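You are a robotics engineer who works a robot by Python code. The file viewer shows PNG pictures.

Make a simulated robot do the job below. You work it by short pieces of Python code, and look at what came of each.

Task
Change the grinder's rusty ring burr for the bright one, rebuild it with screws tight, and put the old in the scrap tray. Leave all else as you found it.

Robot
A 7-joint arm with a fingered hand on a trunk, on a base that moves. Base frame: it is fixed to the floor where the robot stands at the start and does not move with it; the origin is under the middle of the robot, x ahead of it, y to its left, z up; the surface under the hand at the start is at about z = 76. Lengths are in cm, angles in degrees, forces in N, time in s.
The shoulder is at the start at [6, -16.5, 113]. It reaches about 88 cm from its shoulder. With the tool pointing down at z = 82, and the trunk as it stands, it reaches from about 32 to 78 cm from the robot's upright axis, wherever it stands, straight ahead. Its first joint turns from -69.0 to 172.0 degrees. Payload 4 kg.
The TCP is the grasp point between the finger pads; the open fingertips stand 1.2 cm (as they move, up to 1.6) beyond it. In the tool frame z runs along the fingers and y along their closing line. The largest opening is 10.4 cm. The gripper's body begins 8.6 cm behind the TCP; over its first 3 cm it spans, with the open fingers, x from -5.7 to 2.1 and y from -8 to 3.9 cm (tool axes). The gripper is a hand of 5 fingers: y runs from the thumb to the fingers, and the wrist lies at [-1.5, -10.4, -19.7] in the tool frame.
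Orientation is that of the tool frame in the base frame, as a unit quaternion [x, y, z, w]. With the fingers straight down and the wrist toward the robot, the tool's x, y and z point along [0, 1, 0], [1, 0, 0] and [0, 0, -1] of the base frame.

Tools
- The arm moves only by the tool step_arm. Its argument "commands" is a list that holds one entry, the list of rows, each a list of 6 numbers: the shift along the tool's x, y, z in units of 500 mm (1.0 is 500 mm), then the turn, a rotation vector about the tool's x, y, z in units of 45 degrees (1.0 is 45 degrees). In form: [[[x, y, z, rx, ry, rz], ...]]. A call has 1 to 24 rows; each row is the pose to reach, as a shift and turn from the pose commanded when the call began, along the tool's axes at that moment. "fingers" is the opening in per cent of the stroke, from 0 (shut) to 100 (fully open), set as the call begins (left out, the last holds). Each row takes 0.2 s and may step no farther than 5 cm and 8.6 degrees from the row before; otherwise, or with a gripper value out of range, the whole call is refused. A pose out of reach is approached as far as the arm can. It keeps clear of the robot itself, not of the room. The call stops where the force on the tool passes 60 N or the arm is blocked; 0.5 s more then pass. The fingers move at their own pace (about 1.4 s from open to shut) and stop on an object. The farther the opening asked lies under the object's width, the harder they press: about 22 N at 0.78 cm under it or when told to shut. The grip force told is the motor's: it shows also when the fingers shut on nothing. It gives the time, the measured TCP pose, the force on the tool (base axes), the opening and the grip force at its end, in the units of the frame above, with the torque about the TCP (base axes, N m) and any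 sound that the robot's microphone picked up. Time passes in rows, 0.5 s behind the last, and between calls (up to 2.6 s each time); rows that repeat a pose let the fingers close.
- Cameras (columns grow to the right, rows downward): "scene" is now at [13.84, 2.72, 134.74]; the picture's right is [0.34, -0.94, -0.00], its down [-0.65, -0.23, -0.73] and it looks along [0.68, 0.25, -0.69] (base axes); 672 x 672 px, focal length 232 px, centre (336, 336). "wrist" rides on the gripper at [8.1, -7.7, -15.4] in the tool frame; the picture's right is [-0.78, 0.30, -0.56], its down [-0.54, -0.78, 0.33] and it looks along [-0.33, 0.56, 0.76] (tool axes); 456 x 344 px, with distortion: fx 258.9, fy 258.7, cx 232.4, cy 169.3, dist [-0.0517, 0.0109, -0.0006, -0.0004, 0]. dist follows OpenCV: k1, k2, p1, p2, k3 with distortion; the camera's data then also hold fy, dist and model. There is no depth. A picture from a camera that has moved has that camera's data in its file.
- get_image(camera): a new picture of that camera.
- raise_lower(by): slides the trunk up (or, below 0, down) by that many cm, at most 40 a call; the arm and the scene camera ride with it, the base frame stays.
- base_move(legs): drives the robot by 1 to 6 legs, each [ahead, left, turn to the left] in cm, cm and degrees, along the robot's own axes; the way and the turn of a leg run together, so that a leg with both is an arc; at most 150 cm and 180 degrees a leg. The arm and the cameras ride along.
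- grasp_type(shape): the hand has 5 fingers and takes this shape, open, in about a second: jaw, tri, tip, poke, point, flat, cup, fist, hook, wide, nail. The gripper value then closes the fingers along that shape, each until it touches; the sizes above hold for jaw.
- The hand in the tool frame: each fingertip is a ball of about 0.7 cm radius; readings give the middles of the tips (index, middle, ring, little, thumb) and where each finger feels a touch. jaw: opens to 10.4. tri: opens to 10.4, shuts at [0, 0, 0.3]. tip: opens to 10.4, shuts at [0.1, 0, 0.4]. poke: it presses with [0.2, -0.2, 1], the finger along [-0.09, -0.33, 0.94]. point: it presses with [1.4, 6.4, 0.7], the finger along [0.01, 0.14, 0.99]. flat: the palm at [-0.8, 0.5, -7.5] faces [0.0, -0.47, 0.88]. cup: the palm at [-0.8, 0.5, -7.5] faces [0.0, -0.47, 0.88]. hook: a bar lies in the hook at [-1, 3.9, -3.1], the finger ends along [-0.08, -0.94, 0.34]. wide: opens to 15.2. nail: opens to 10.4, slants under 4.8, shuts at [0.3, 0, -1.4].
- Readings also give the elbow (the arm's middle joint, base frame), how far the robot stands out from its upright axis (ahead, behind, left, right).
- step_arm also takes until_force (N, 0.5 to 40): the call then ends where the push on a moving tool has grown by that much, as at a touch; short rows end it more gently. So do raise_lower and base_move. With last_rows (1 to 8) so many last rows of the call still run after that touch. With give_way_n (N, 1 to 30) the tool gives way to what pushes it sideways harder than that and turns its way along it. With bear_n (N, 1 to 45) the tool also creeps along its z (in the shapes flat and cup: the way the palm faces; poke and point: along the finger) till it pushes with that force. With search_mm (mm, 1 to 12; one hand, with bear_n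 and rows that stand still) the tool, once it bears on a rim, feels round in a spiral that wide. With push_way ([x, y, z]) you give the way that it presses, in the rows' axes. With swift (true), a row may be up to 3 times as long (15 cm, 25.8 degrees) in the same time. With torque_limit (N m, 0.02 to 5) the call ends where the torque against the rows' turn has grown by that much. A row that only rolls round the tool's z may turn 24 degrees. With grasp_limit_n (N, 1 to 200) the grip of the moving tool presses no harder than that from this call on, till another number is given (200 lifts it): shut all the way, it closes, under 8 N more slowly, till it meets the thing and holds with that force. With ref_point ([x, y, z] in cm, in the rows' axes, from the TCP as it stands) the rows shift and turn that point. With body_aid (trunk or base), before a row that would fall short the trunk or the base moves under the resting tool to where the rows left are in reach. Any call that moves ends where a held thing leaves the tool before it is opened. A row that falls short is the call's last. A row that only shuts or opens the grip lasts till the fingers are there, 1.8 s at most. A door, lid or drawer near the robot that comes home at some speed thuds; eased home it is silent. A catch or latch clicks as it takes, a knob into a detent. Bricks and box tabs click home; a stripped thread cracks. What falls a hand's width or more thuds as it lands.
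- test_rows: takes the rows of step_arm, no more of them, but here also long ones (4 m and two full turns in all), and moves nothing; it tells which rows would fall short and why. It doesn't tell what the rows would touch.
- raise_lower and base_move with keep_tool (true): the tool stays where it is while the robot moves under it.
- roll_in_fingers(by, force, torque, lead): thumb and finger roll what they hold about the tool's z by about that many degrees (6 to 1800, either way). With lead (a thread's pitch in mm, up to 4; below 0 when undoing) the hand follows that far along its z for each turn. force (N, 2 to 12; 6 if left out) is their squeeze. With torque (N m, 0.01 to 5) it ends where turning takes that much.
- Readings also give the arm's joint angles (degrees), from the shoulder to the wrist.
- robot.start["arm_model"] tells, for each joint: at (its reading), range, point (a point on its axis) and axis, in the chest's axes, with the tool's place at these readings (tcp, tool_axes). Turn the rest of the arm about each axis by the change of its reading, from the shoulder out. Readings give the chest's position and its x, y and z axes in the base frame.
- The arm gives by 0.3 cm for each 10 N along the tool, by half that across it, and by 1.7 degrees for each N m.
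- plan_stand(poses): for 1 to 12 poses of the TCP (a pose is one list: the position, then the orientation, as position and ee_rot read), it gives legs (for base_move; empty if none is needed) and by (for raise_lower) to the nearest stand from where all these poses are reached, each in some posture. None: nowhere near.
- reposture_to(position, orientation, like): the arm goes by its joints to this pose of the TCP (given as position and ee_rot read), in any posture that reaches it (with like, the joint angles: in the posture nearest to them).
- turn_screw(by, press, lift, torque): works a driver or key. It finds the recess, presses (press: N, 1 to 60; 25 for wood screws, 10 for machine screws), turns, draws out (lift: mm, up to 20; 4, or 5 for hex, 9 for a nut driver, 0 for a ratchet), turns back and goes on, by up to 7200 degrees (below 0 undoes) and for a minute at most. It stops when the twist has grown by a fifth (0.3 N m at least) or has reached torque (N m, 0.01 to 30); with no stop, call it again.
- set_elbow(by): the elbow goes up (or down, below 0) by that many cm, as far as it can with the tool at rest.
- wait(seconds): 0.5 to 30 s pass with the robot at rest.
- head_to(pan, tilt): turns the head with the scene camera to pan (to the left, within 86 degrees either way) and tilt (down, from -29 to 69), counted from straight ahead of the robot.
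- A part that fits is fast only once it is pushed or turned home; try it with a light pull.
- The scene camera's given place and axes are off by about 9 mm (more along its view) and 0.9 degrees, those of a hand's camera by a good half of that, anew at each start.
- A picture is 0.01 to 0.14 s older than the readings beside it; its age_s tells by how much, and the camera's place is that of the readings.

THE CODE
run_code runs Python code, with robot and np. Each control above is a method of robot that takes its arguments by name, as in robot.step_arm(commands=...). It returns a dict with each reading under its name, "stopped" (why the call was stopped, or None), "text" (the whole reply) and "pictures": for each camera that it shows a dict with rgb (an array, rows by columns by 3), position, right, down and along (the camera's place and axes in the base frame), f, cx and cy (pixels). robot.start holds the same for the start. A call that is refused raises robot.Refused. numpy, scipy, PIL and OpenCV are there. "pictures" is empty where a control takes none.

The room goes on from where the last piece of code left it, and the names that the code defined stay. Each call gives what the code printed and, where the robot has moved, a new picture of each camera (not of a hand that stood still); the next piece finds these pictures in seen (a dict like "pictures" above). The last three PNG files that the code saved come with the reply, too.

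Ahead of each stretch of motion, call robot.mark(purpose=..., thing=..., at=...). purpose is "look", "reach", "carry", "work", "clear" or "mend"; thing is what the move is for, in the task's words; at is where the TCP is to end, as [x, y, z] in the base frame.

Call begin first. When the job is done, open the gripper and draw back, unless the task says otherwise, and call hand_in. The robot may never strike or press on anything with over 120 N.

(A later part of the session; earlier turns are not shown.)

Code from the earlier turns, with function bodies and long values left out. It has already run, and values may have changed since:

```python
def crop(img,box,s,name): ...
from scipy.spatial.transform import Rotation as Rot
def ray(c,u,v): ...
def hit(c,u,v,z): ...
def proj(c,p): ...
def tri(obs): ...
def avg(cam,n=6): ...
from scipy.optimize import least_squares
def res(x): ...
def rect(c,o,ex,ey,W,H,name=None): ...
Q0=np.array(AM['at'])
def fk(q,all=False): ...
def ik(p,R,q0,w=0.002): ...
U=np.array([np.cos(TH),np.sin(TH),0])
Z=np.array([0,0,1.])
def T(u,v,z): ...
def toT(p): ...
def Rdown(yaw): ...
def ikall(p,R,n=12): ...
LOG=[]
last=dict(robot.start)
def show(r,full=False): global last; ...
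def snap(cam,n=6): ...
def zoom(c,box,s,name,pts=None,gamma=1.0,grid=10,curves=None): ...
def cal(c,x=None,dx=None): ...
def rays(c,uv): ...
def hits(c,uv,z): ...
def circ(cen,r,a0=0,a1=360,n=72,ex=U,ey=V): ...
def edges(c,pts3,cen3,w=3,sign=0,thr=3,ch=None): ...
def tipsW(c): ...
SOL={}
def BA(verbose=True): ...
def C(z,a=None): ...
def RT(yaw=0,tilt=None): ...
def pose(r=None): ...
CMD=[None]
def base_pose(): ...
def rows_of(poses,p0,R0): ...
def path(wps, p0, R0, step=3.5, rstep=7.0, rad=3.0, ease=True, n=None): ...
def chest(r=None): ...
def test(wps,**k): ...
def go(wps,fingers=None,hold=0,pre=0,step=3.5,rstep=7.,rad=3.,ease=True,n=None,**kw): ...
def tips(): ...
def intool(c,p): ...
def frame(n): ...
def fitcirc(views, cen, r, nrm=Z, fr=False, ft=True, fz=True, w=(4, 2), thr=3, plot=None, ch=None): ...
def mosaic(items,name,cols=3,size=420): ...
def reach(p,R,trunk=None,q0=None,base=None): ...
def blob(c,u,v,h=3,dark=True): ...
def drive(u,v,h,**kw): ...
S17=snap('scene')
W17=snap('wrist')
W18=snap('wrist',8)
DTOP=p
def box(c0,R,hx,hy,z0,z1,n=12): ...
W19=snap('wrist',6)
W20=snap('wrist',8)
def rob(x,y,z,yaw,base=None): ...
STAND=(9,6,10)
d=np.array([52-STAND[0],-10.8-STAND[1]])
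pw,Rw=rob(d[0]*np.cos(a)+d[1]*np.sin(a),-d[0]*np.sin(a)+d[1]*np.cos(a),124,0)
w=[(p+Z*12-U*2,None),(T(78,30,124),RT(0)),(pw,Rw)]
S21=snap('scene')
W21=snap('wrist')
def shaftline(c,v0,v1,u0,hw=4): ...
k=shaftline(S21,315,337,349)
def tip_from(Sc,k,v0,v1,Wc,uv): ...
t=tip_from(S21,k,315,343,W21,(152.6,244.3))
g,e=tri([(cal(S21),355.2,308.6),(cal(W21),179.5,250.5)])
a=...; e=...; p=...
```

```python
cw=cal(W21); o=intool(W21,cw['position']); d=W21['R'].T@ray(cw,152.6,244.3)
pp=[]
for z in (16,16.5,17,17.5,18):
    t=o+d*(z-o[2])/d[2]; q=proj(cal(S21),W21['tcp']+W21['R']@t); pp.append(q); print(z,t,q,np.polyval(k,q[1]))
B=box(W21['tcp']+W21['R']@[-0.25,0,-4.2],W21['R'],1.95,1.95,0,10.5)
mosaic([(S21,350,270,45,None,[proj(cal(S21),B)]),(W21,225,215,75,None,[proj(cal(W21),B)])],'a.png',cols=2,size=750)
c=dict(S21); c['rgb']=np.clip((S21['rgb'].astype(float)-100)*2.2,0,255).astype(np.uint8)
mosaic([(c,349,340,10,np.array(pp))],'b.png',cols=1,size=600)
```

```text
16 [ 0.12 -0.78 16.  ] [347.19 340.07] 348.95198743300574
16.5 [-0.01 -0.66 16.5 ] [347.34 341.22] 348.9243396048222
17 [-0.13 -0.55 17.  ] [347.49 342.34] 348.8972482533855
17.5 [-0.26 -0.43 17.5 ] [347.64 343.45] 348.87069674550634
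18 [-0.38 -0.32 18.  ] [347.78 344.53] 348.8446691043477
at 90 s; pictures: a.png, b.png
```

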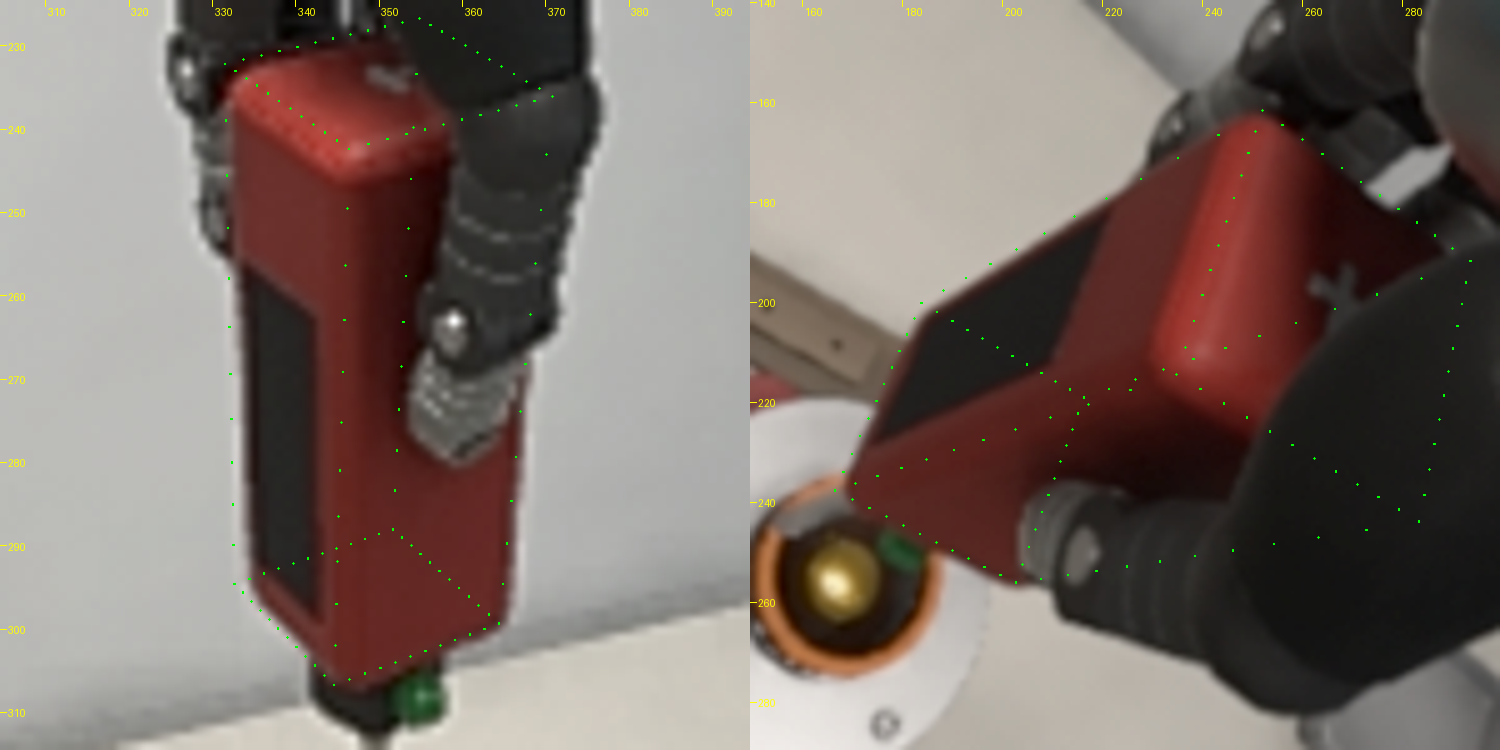

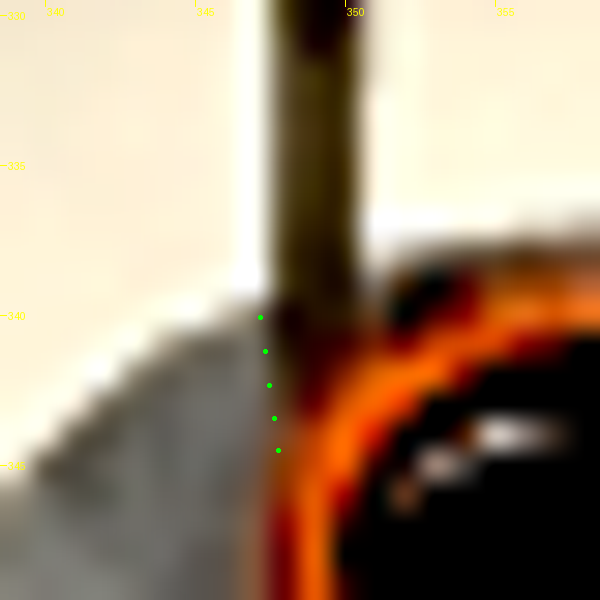

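```python
TIP=np.array([-0.3,-0.48,17.3]); DAX=TIP-np.array([-0.25,0,0]); DAX/=np.linalg.norm(DAX)
SCR={'A':T(50.72,-10.79,100.1),'B':T(57.66,-14.82,100.1),'C':T(50.69,-18.8,100.1)}
def Rdrv(yaw):
    R=RT(yaw); a=R@DAX; ax_=np.cross(a,-Z); return Rot.from_rotvec(ax_).as_matrix()@R
def tipat(p,R): return (p-R@TIP,R)
Rs=Rdrv(10)
robot.mark(purpose='reach',thing='left plate screw',at=tipat(SCR['A']+Z*.7,Rs)[0].tolist())
go([tipat(SCR['A']+Z*1.0,Rs)],step=2); tips()
S22=snap('scene',8);W22=snap('wrist',8)
def aim(Sc,Wc,tgt,name='a.png',hs=14,hw=20):
    t=Wc['tcp']+Wc['R']@TIP; print('tip',toT(t),'target',toT(tgt))
    it=[]
    for c,h in ((Sc,hs),(Wc,hw)):
        q=proj(cal(c),np.array([t,tgt])); print(q.round(1).tolist()); it.append((c,q[1,0],q[1,1],h,q))
    mosaic(it,name,cols=2,size=700)
aim(S22,W22,SCR['A'])
```

```text
t 91.7 T [ 50.42 -10.62 118.38] yaw 10.2 z [ 0.03  0.   -1.  ] F [ 0.3   0.63 -3.4 ] M [ 0.01 -0.    0.02] w 3.18 ff 22.4 stop None
    touch: [[0.63, 2.11, 0.38], [-1.1, 1.9, 0.39], [-2.32, 1.69, 0.03], -, [0.04, -2.04, 0.3]]
    joints allow a turn about the tool's z of: [130.0, -210.0]
tips [[0.67, 2.44, 0.36], [-1.12, 2.57, 0.4], [-2.72, 1.79, -0.01], [-4.29, 1.97, -1.21], [0.0, -2.64, 0.29]] q [-3.0, 104.1, 41.2, 134.5, 96.6, -82.1, 53.4] elbow [ 25.78 -40.84 128.75] trunkz 119.19
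tip [ 50.45 -10.97 101.07] target [ 50.72 -10.79 100.1 ]
[[349.6, 363.8], [348.2, 365.8]]
[[153.8, 245.0], [151.4, 243.3]]
at 92 s; pictures: scene, wrist, a.png
```

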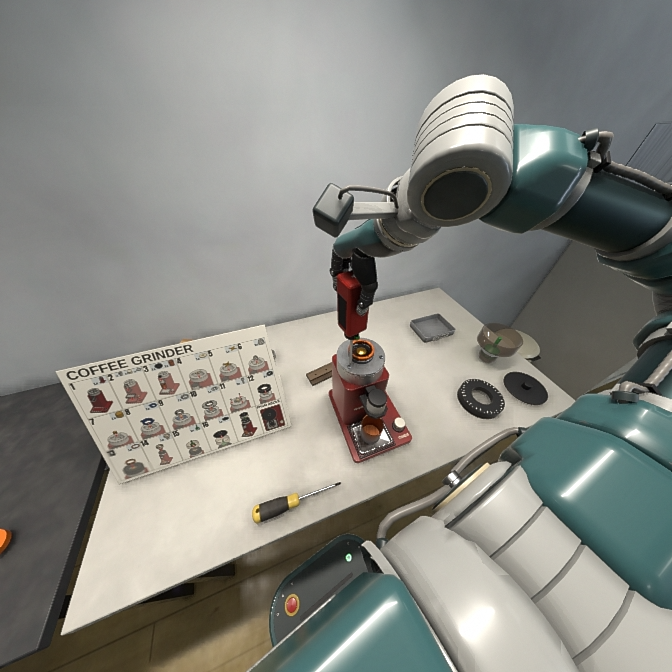

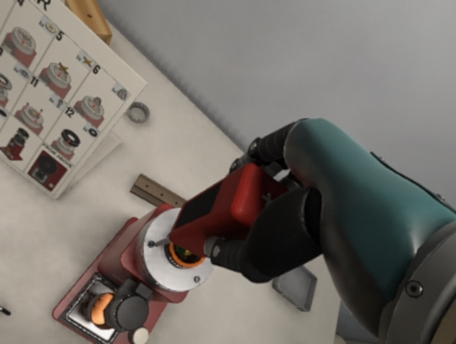

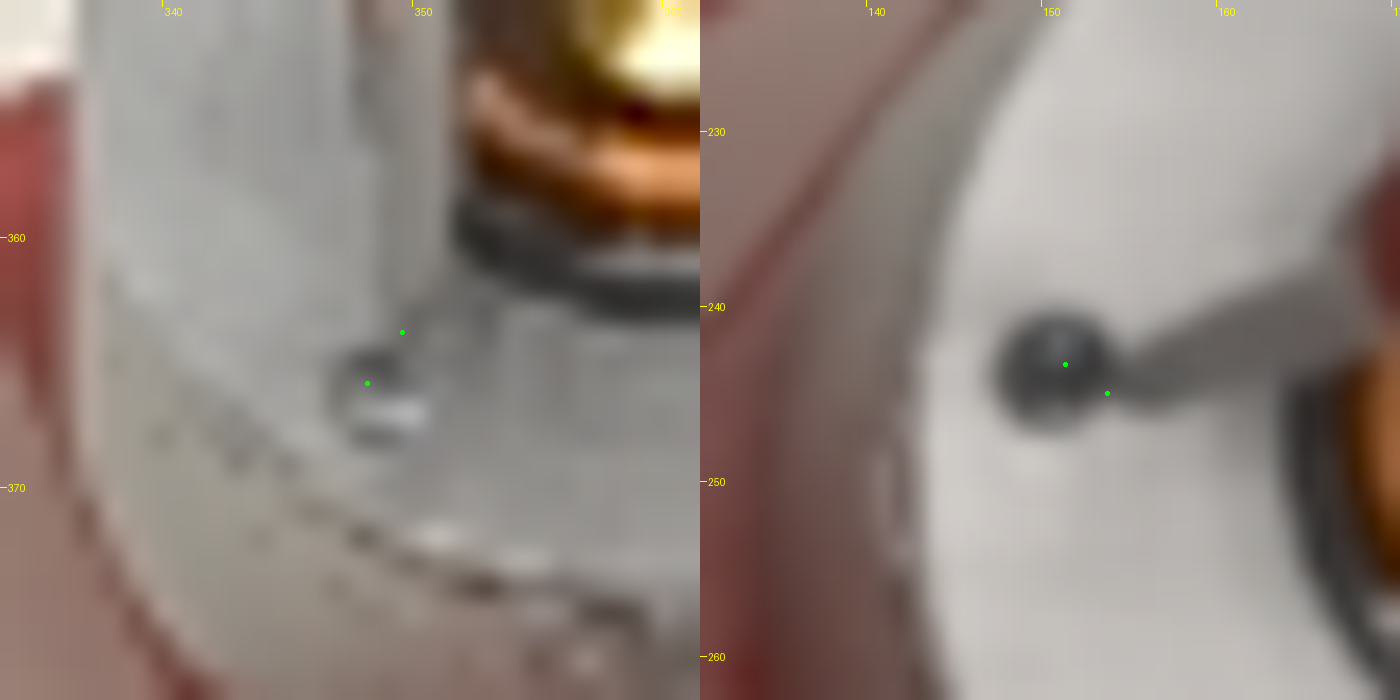

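```python
for c in (W19,W20,W21,W22):
    B=np.c_[c['right'],c['down'],c['along']]; print(intool(c,np.array(c['position'])),(c['R'].T@B)[:,2].round(4))
def nudge(du,dv,dz,n=2,**kw):
    p,R=base_pose(); return go([(p+T(du,dv,dz),R)],n=n,**kw)
nudge(.18,.24,-.4)
S23=snap('scene',8);W23=snap('wrist',8)
aim(S23,W23,SCR['A'])
```

```text
[  8.18  -7.57 -15.46] [-0.33  0.56  0.76]
[  8.11  -7.76 -15.33] [-0.34  0.56  0.76]
[  8.15  -7.72 -15.43] [-0.33  0.56  0.76]
[  8.18  -7.63 -15.39] [-0.33  0.55  0.76]
t 92.3 T [ 50.52 -10.42 118.09] yaw 10.0 z [ 0.02  0.   -1.  ] F [-0.15  0.62 -0.6 ] M [-0.01 -0.    0.03] w 3.18 ff 22.3 stop None
    touch: [[0.65, 2.15, 0.43], [-1.12, 1.99, 0.41], [-2.25, 1.71, -0.04], -, [0.05, -2.11, 0.29]]
    joints allow a turn about the tool's z of: [130.0, -210.0]
tip [ 50.52 -10.78 100.78] target [ 50.72 -10.79 100.1 ]
[[348.7, 364.5], [348.3, 365.8]]
[[153.5, 245.1], [152.7, 244.5]]
at 92 s; pictures: scene, wrist, a.png
```

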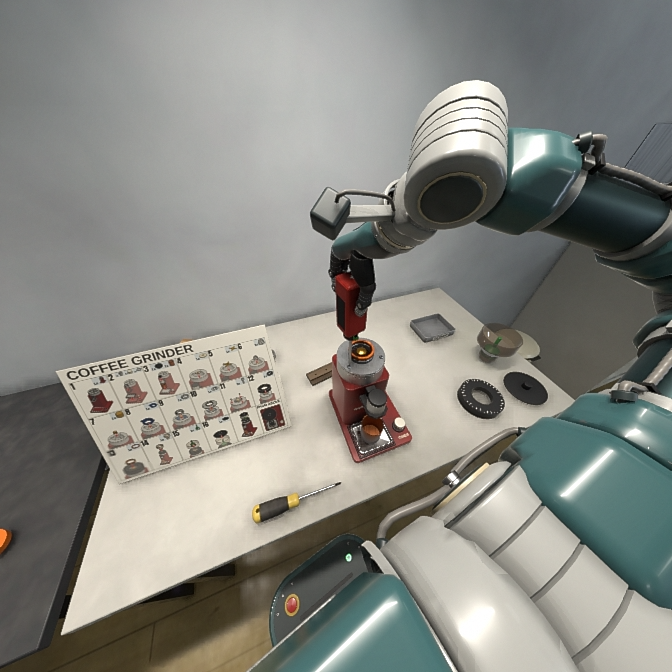

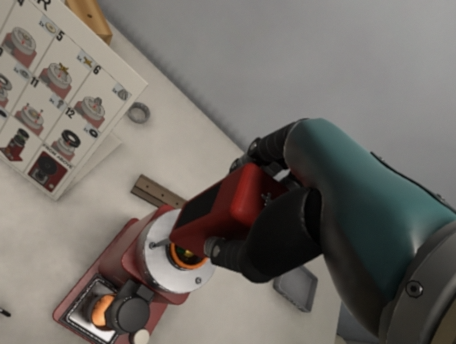

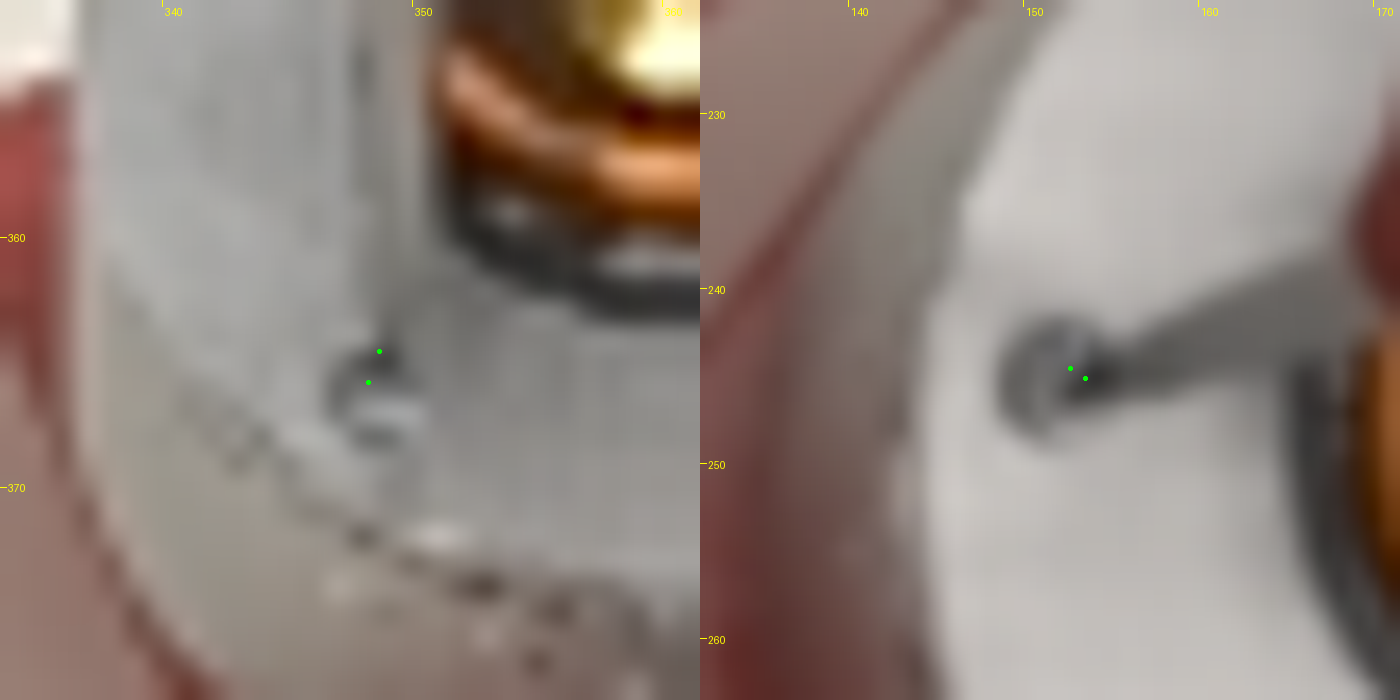

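```python
z=18.05; TIP=o+d*(z-o[2])/d[2]; print(TIP)
nudge(0,0,.45,n=1)
AIM_A=base_pose()
robot.mark(purpose='work',thing='left plate screw',at=list(last['position']))
r=show(robot.turn_screw(by=-3600,press=12,lift=4)); CMD[0]=None
print(r['text'][-700:])
S24=snap('scene',8);W24=snap('wrist',8)
aim(S24,W24,SCR['A'])
```

```text
[-0.4  -0.31 18.05]
t 93.0 T [ 50.67 -10.28 118.46] yaw 10.2 z [ 0.02  0.   -1.  ] F [ 0.9  -0.43 -3.9 ] M [-0.   -0.01 -0.01] w 3.18 ff 21.9 stop None
    touch: [[0.65, 2.08, 0.4], [-1.13, 1.98, 0.43], [-2.28, 1.66, 0.09], -, [0.02, -2.09, 0.33]]
    joints allow a turn about the tool's z of: [130.0, -210.0]
t 116.5 T [ 50.28 -10.61 117.67] yaw 10.8 z [ 0.04  0.02 -1.  ] F [ 0.13  0.27 -3.6 ] M [0.01 0.03 0.15] w 3.33 ff 21.7 stop it comes no further out
    touch: [[0.55, 2.01, 0.38], [-1.09, 2.37, 0.47], [-2.2, 1.5, -0.12], -, [-0.29, -2.11, 0.17]]
    turned: 0.0
    stopped: it comes no further out
ue: [0.0, 0.03, 0.15]
gripper_width: 3.33
finger_force: 21.7
shape: jaw
fingertips: [[0.58, 2.37, 0.43], [-0.99, 2.74, 0.53], [-2.72, 1.54, -0.04], [-4.21, 1.99, -1.17], [-0.34, -2.51, 0.22]]
touch: [[0.55, 2.01, 0.38], [-1.09, 2.37, 0.47], [-2.2, 1.5, -0.12], -, [-0.29, -2.11, 0.17]]
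joint angles: [-1.4, 101.1, 39.8, 136.5, 94.8, -82.0, 53.3]
elbow: [40.71, -26.31, 126.81]
trunk travel left (down, up): [-68.6, 22.4]
robot x, y, heading: [5.51, 9.38, 35.4]
stands out: [43.6, 24.0, 24.0, 57.4]
chest position: [5.86, 9.14, 119.18]
chest axes: [[0.8129, 0.5824, -0.0013], [-0.5824, 0.8129, 0.0037], [0.0032, -0.0023, 1.0]]
head pan, tilt: [-29.9, 45.0]
turned: 0.0
stopped: it comes no further out
tip [ 50.84 -10.67  99.62] target [ 50.72 -10.79 100.1 ]
[[347.4, 366.9], [348.2, 365.9]]
[[151.7, 243.8], [153.0, 244.6]]
at 117 s; pictures: scene, wrist, a.png
```

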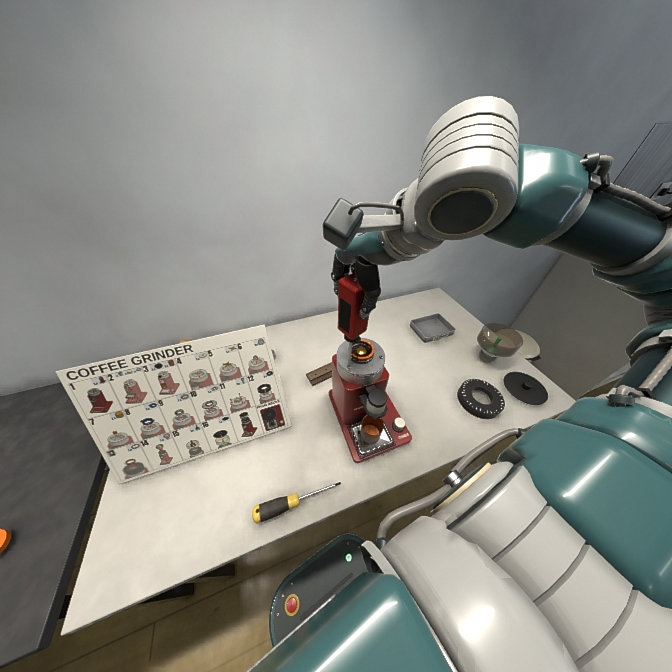

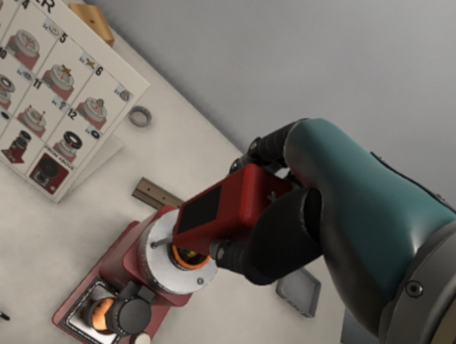

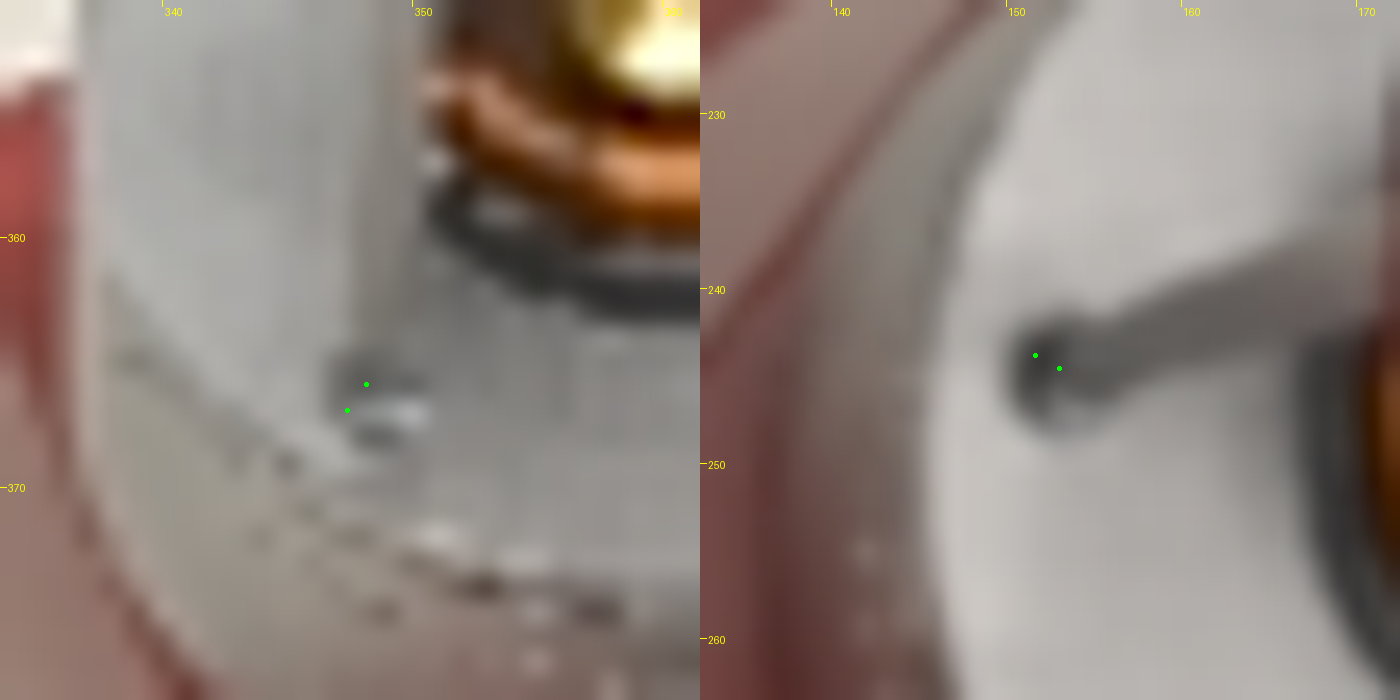

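```python
robot.mark(purpose='work',thing="driver's direction bar",at=T(61,-14.8,106.7).tolist())
p,R=pose()
go([(p+Z*4.5,R),(T(58,-13,123),Rdrv(0)),(T(62.3,-14.5,120),Rdrv(0))],step=2.5,rad=1.5); tips()
S25=snap('scene',8);W25=snap('wrist',8)
mosaic([(W21,215,215,75),(W25,215,215,75)],'a.png',cols=2,size=780)
q=proj(cal(S25),S25['tcp']-Z*7)
mosaic([(S25,q[0],q[1],45)],'b.png',cols=1,size=900)
```

```text
t 118.9 T [ 62.28 -14.59 119.93] yaw 0.0 z [ 0.03  0.   -1.  ] F [-0.01  0.45 -3.  ] M [ 0.03 -0.    0.  ] w 3.25 ff 21.6 stop None
    touch: [[0.53, 1.96, 0.38], [-1.09, 2.29, 0.47], [-2.21, 1.57, -0.08], -, [-0.31, -2.08, 0.25]]
    joints allow a turn about the tool's z of: [110.0, -160.0]
tips [[0.58, 2.37, 0.43], [-1.12, 2.74, 0.44], [-2.72, 1.54, -0.04], [-4.21, 1.99, -1.17], [-0.34, -2.51, 0.22]] q [-13.8, 115.1, 37.3, 113.6, 92.5, -72.4, 49.9] elbow [ 28.47 -37.58 133.87] trunkz 119.02
at 119 s; pictures: scene, wrist, a.png, b.png
```

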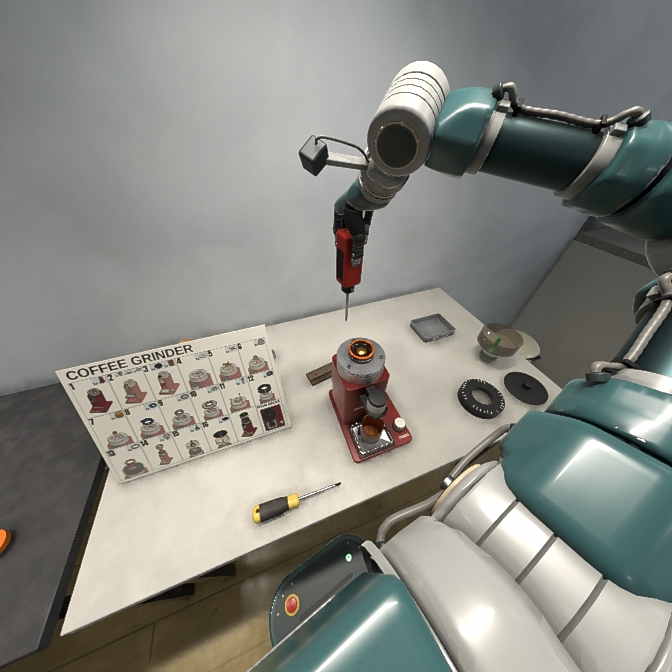

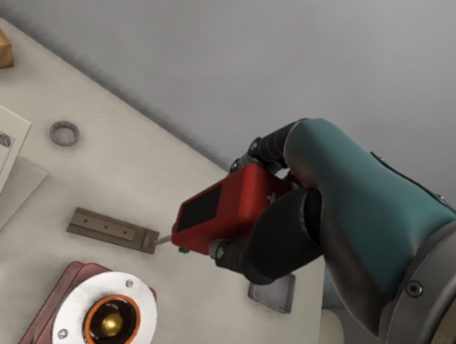

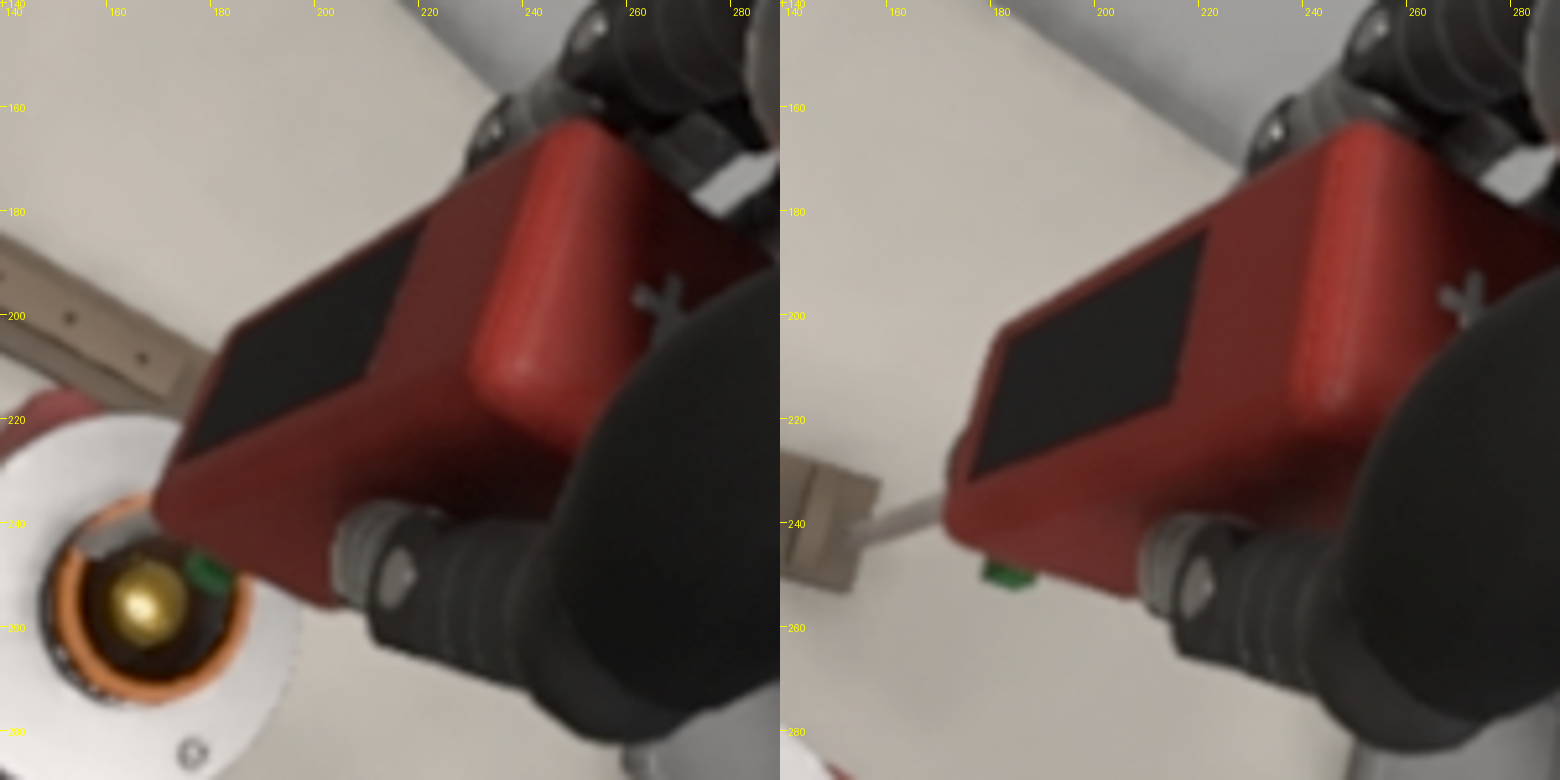

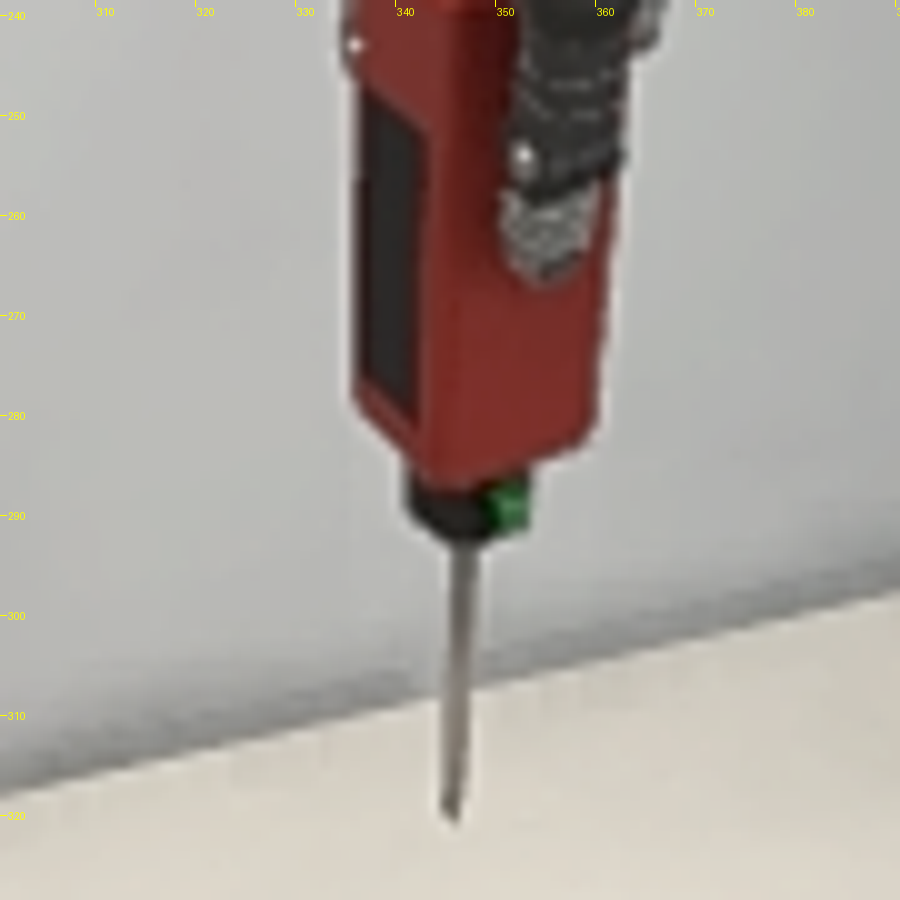

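```python
ws=[c for c in LOG if c['cam']=='wrist']
mp=np.mean([intool(c,np.array(c['position'])) for c in ws],0)
mR=Rot.from_matrix([c['R'].T@Rot.from_matrix(np.c_[c['right'],c['down'],c['along']]).as_matrix() for c in ws]).mean().as_matrix()
print(mp,np.std([intool(c,np.array(c['position'])) for c in ws],0),np.std([np.degrees(Rot.from_matrix(mR.T@c['R'].T@Rot.from_matrix(np.c_[c['right'],c['down'],c['along']]).as_matrix()).as_rotvec()) for c in ws],0))
def wtool(c=None):
    d=dict(c or W25); d['position']=mp; d['right'],d['down'],d['along']=mR.T; return cal(d)
def ctool(c): # any camera expressed in the tool frame of its snapshot
    if c['cam']=='wrist': return wtool(c)
    d=cal(c); R=c['R']; d['position']=R.T@(d['position']-c['tcp'])
    for k in('right','down','along'): d[k]=R.T@d[k]
    return d
# joint fit: driver shape + its pose in three situations
obsD={'h':[(cal(W18),{'p1':(181.5,202.5),'p2':(170,226.5),'p3':(147.3,237),'p4':(158.5,216.5),'x':(211.1,219.3),'g':(154.8,253.6)},.6),
           (cal(W19),{'p1':(222.8,180.7),'p2':(210.3,210.5),'p3':(173.2,227.5),'p4':(185.3,202.5),'x':(268,198.2),'g':(178.8,249.5)},.6),
           (cal(W17),{'x':(260.4,179.5),'g':(213.5,198.8)},.8),(cal(S17),{'x':(308.1,291.8),'g':(308.5,323)},.6)],
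      'a':[(ctool(W21),{'p1':(222,181.3),'p2':(210,211.5),'p3':(174.5,228.5),'p4':(186,202.9),'x':(267.8,198.5),'g':(179.5,250.3),'t':(152.6,244.3)},.6),
           (ctool(S21),{'p2':(342.6,262.3),'p3':(343,299.5),'p1':(334,255.5),'p4':(335,292),'g':(355.2,308.6),'x':(351,233.6)},.8)],
      'b':[(ctool(W25),{'p1':(221.7,183.3),'p2':(215,216.3),'p3':(175.6,232),'p4':(183.3,204),'x':(272,198.2),'g':(183.5,250.3),'t':(152.7,243.4)},.6),
           (ctool(S25),{'p2':(342.6,252.3),'p3':(342.3,281.3),'p1':(336.6,247.5),'p4':(336.8,275.7),'g':(351.6,289.2),'t':(345.7,321)},.6)]}
def dpts(s): return {'p1':[s[0],s[1],s[2]],'p2':[s[0],-s[1],s[2]],'p3':[s[0],-s[1],s[3]],'p4':[s[0],s[1],s[3]],'x':[0,0,0],'g':[0,-s[4],s[5]],'t':[0,0,s[6]]}
def fD(x):
    D=dpts(x[:7]);r=[]
    for i,k in enumerate('hab'):
        t=x[7+6*i:10+6*i];R=Rot.from_rotvec(x[10+6*i:13+6*i]).as_matrix()
        if k=='h': R=RT(-26)@R
        for c,o,s in obsD[k]:
            for n,uv in o.items(): r+=list((proj(c,t+R@np.array(D[n]))-uv)/s)
    return np.array(r)
s=least_squares(fD,np.r_[2,1.3,3,9.7,2.2,11.6,22.2,DTOP,0,0,0,-.25,0,-4.2,0,0,0,-.25,0,-4.2,0,0,0],loss='soft_l1')
x=s.x;DS=dpts(x[:7]);print('shape',x[:7],'rms',np.sqrt(np.mean(s.fun**2)))
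for i,k in enumerate('hab'):
    t=x[7+6*i:10+6*i];R=Rot.from_rotvec(x[10+6*i:13+6*i]).as_matrix()
    print(k,toT(t) if k=='h' else t,np.degrees(x[10+6*i:13+6*i]),'tip',t+R@DS['t'] if k!='h' else toT(t+RT(-26)@R@DS['t']),'green',t+R@DS['g'])
DPOSE=(t,R)
```

```text
[  8.15  -7.66 -15.43] [0.07 0.07 0.09] [0.09 0.08 0.09]
shape [ 2.09  1.29  3.13  9.4   2.03 11.75 22.08] rms 1.4560048850687708
h [88.99 30.04 98.53] [ 1.16 -0.13  0.99] tip [88.57 30.2  76.45] green [ 67.63  62.92 110.23]
a [-0.28  0.35 -4.1 ] [ 1.66 -0.35  0.57] tip [-0.41 -0.29 17.97] green [-0.33 -2.02  7.58]
b [-0.41  0.4  -4.31] [ 1.61  0.57 -8.61] tip [-0.23 -0.23 17.76] green [-0.62 -1.94  7.37]
at 119 s; pictures: none, as the robot has not moved
```

```python
ax=T(53.1,-14.83,0)[:2]
def drv_pose(pt_d,world,yaw):
    # tool pose that puts the driver's point pt_d at world, the driver upright, its y along yaw (table axes)
    t,R=DPOSE; Rt=RT(yaw)@R.T; return (world-Rt@(t+R@np.array(pt_d)),Rt)
phi=8.6; er=T(np.cos(np.radians(phi)),np.sin(np.radians(phi)),0)
barpt=[0,0,11.75]
w=[drv_pose(barpt,C(104)+er*9.2,phi),drv_pose(barpt,C(99.25)+er*8.6,phi)]
print([toT(a[0]) for a in w]); test(w+[drv_pose(barpt,C(99.25)+er*6.9,phi)])
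go(w,step=2.5,rad=1.5); tips()
S26=snap('scene',6);W26=snap('wrist',6)
t,R=DPOSE; gp=W26['tcp']+W26['R']@(t+R@DS['g']); print(toT(gp))
q=proj(cal(S26),gp)
mosaic([(S26,q[0]+5,q[1],30,[q]),(W26,175,250,50,None,[proj(cal(W26),circ(C(99.8),5.66))])],'a.png',cols=2,size=750)
```

```text
[array([ 61.92, -13.08, 111.43]), array([ 61.33, -13.17, 106.68])]
7 every row is in reach
fingertips at the last pose, as now bent (base frame): [[61.7, 14.8, 106.3], [62.7, 13.4, 106.3], [62.3, 11.4, 106.8], [63.3, 10.3, 108.0], [57.6, 11.7, 106.4]]
t 120.9 T [ 61.32 -13.42 106.64] yaw -0.1 z [ 0.02 -0.   -1.  ] F [-0.41  0.53 -3.  ] M [ 0.04 -0.04  0.  ] w 3.25 ff 21.8 stop None
    touch: [[0.49, 2.02, 0.4], [-1.08, 2.33, 0.42], [-2.21, 1.53, -0.14], -, [-0.36, -2.15, 0.22]]
    joints allow a turn about the tool's z of: [130.0, -210.0]
tips [[0.58, 2.37, 0.43], [-1.12, 2.74, 0.44], [-2.72, 1.54, -0.04], [-4.21, 1.99, -1.17], [-0.34, -2.51, 0.22]] q [-23.6, 109.2, 29.2, 126.2, 72.0, -63.1, 64.5] elbow [ 29.95 -39.01 129.39] trunkz 119.11
[ 59.55 -14.06  99.22]
at 121 s; pictures: scene, wrist, a.png
```

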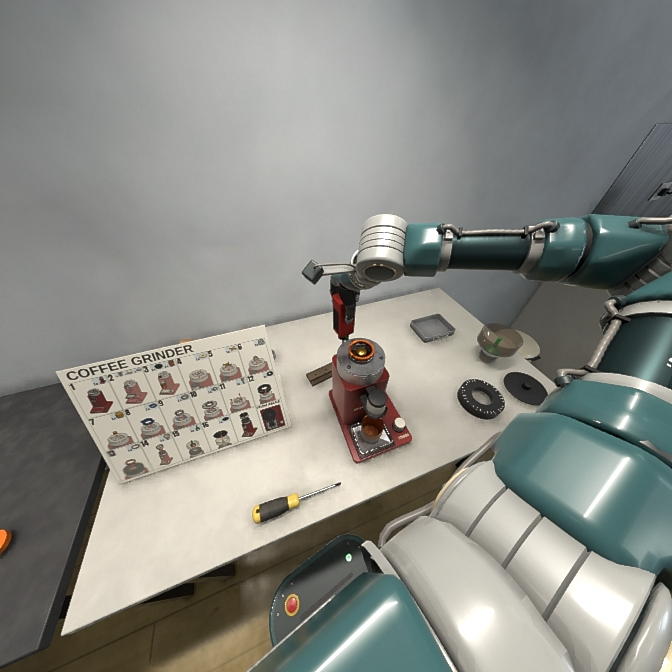

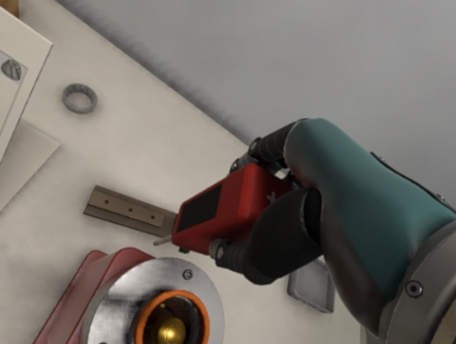

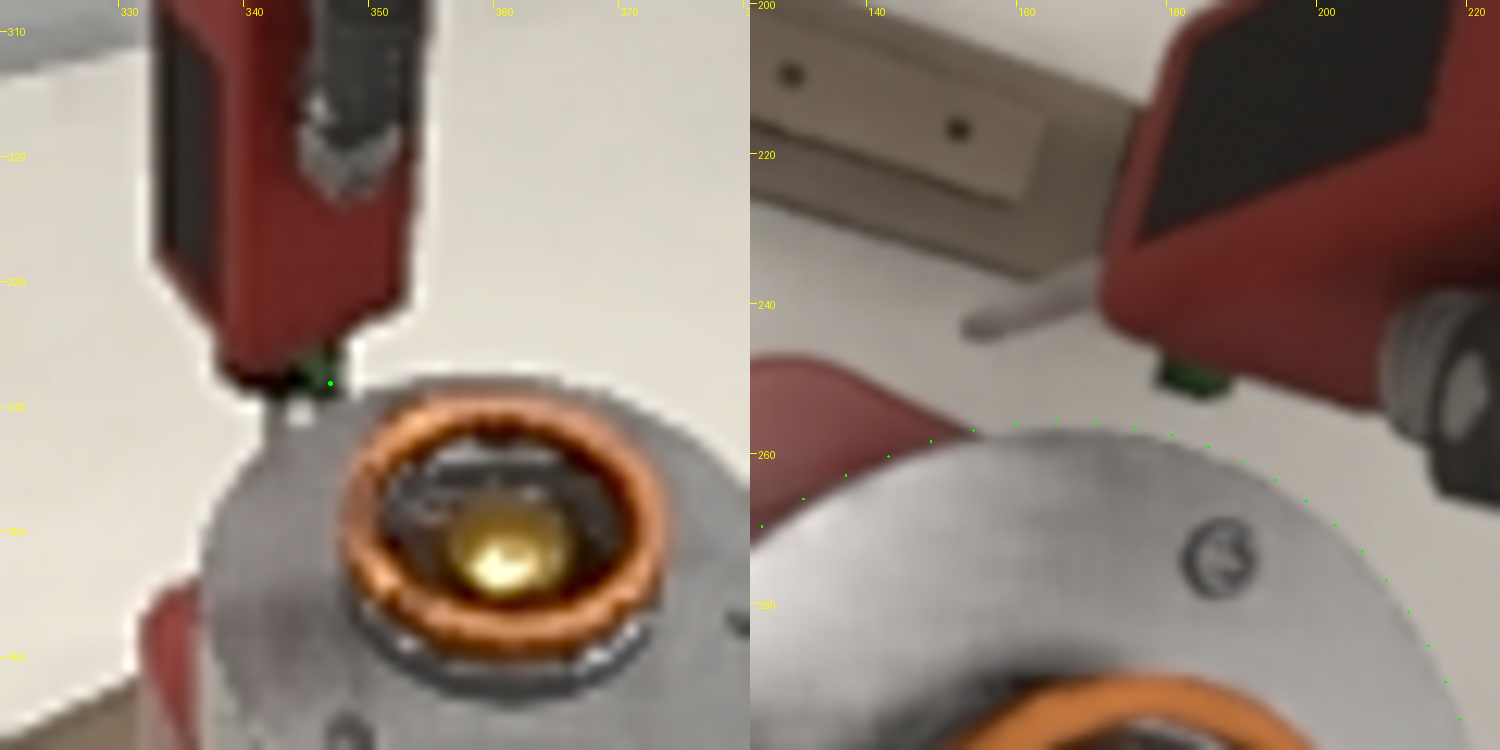

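```python
g,e=tri([(cal(S26),346.2,337),(cal(W26),183.5,250.3)]);print(toT(g),e)
p,R=base_pose()
go([(p-Z*.2-er*.4,R),(p-Z*.2-er*1.85,R)],n=9,ease=False,rad=.1,until_force=8); tips()
S27=snap('scene',6);W27=snap('wrist',6)
mosaic([(S27,350,338,25),(W27,185,245,45,None,[proj(cal(W27),circ(C(99.8),5.66))])],'a.png',cols=2,size=750)
```

```text
[ 59.3  -13.74 100.01] [[-0.0, 0.0], [0.0, 0.0]]
t 123.5 T [ 59.94 -13.61 106.49] yaw -0.1 z [ 0.05 -0.   -1.  ] F [ 5.98  0.71 -4.2 ] M [ 0.02 -0.35 -0.01] w 3.3 ff 22.4 stop stopped in row 9: the force on the tool changed by as much as was asked; the commanded pose now lies on the row's line, as far along as the tool got
    touch: [[0.54, 2.1, 0.48], [-1.13, 2.43, 0.55], [-2.14, 1.54, -0.14], -, [-0.29, -1.99, 0.17]]
    joints allow a turn about the tool's z of: [120.0, -220.0]
    stopped in row 9: the force on the tool changed by as much as was asked; the commanded pose now lies on the row's line, as far along as the tool got
tips [[0.6, 2.55, 0.46], [-1.13, 2.78, 0.49], [-2.65, 1.64, -0.19], [-4.21, 1.99, -1.17], [-0.28, -2.52, 0.19]] q [-20.6, 105.4, 27.9, 130.0, 69.0, -65.8, 65.4] elbow [ 28.82 -40.21 127.64] trunkz 119.28
at 124 s; pictures: scene, wrist, a.png
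```

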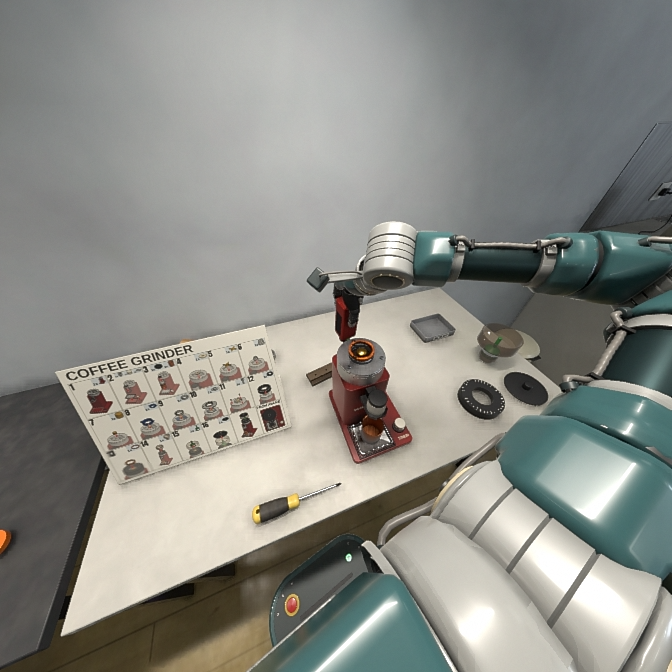

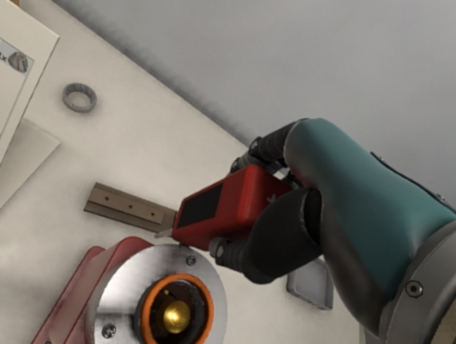

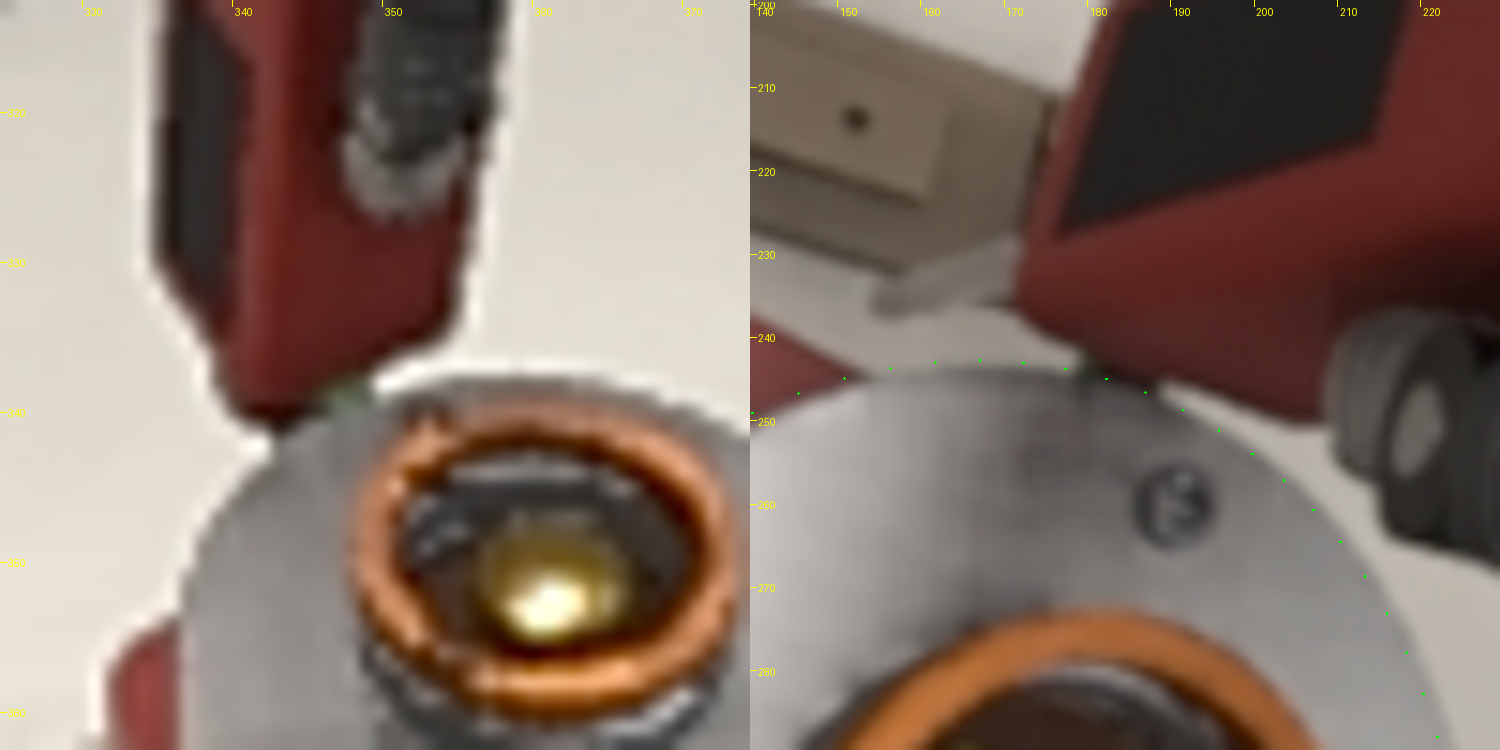

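```python
def ev(a): return T(np.cos(np.radians(a)),np.sin(np.radians(a)),0)
w=[drv_pose(barpt,C(99.3)+ev(8.6)*9.5,8.6),drv_pose(barpt,C(100)+ev(-25)*11,28),drv_pose(barpt,C(100)+ev(-62)*11.5,55),drv_pose(barpt,C(99.2)+ev(-98)*10.8,82)]
test(w,step=3)
go(w,step=3,rad=2); tips()
S28=snap('scene',8);W28=snap('wrist',8)
t,R=DPOSE; gp=W28['tcp']+W28['R']@(t+R@np.array(barpt)); q=proj(cal(S28),gp)
mosaic([(S28,q[0],q[1],32,[q]),(W28,200,225,70,None,[proj(cal(W28),circ(C(99.8),5.66))])],'a.png',cols=2,size=780)
```

```text
14 every row is in reach
fingertips at the last pose, as now bent (base frame): [[56.2, 1.1, 106.5], [57.9, 1.6, 106.4], [59.7, 0.7, 106.9], [61.1, 1.3, 108.0], [57.9, -3.7, 106.6]]
t 126.7 T [ 51.21 -25.73 106.9 ] yaw 73.2 z [-0.01  0.02 -1.  ] F [-0.49  0.12 -2.1 ] M [0.02 0.01 0.  ] w 3.25 ff 21.9 stop None
    touch: [[0.61, 2.09, 0.45], [-1.06, 2.23, 0.54], [-2.21, 1.47, -0.11], -, [-0.38, -2.03, 0.19]]
    joints allow a turn about the tool's z of: [230.0, -130.0]
tips [[0.6, 2.55, 0.46], [-1.07, 2.8, 0.45], [-2.65, 1.64, -0.19], [-4.21, 1.99, -1.17], [-0.53, -2.49, 0.2]] q [-11.0, 70.6, 42.7, 107.7, 110.8, -100.3, -45.0] elbow [ 23.05 -41.08 109.09] trunkz 119.05
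at 127 s; pictures: scene, wrist, a.png
```

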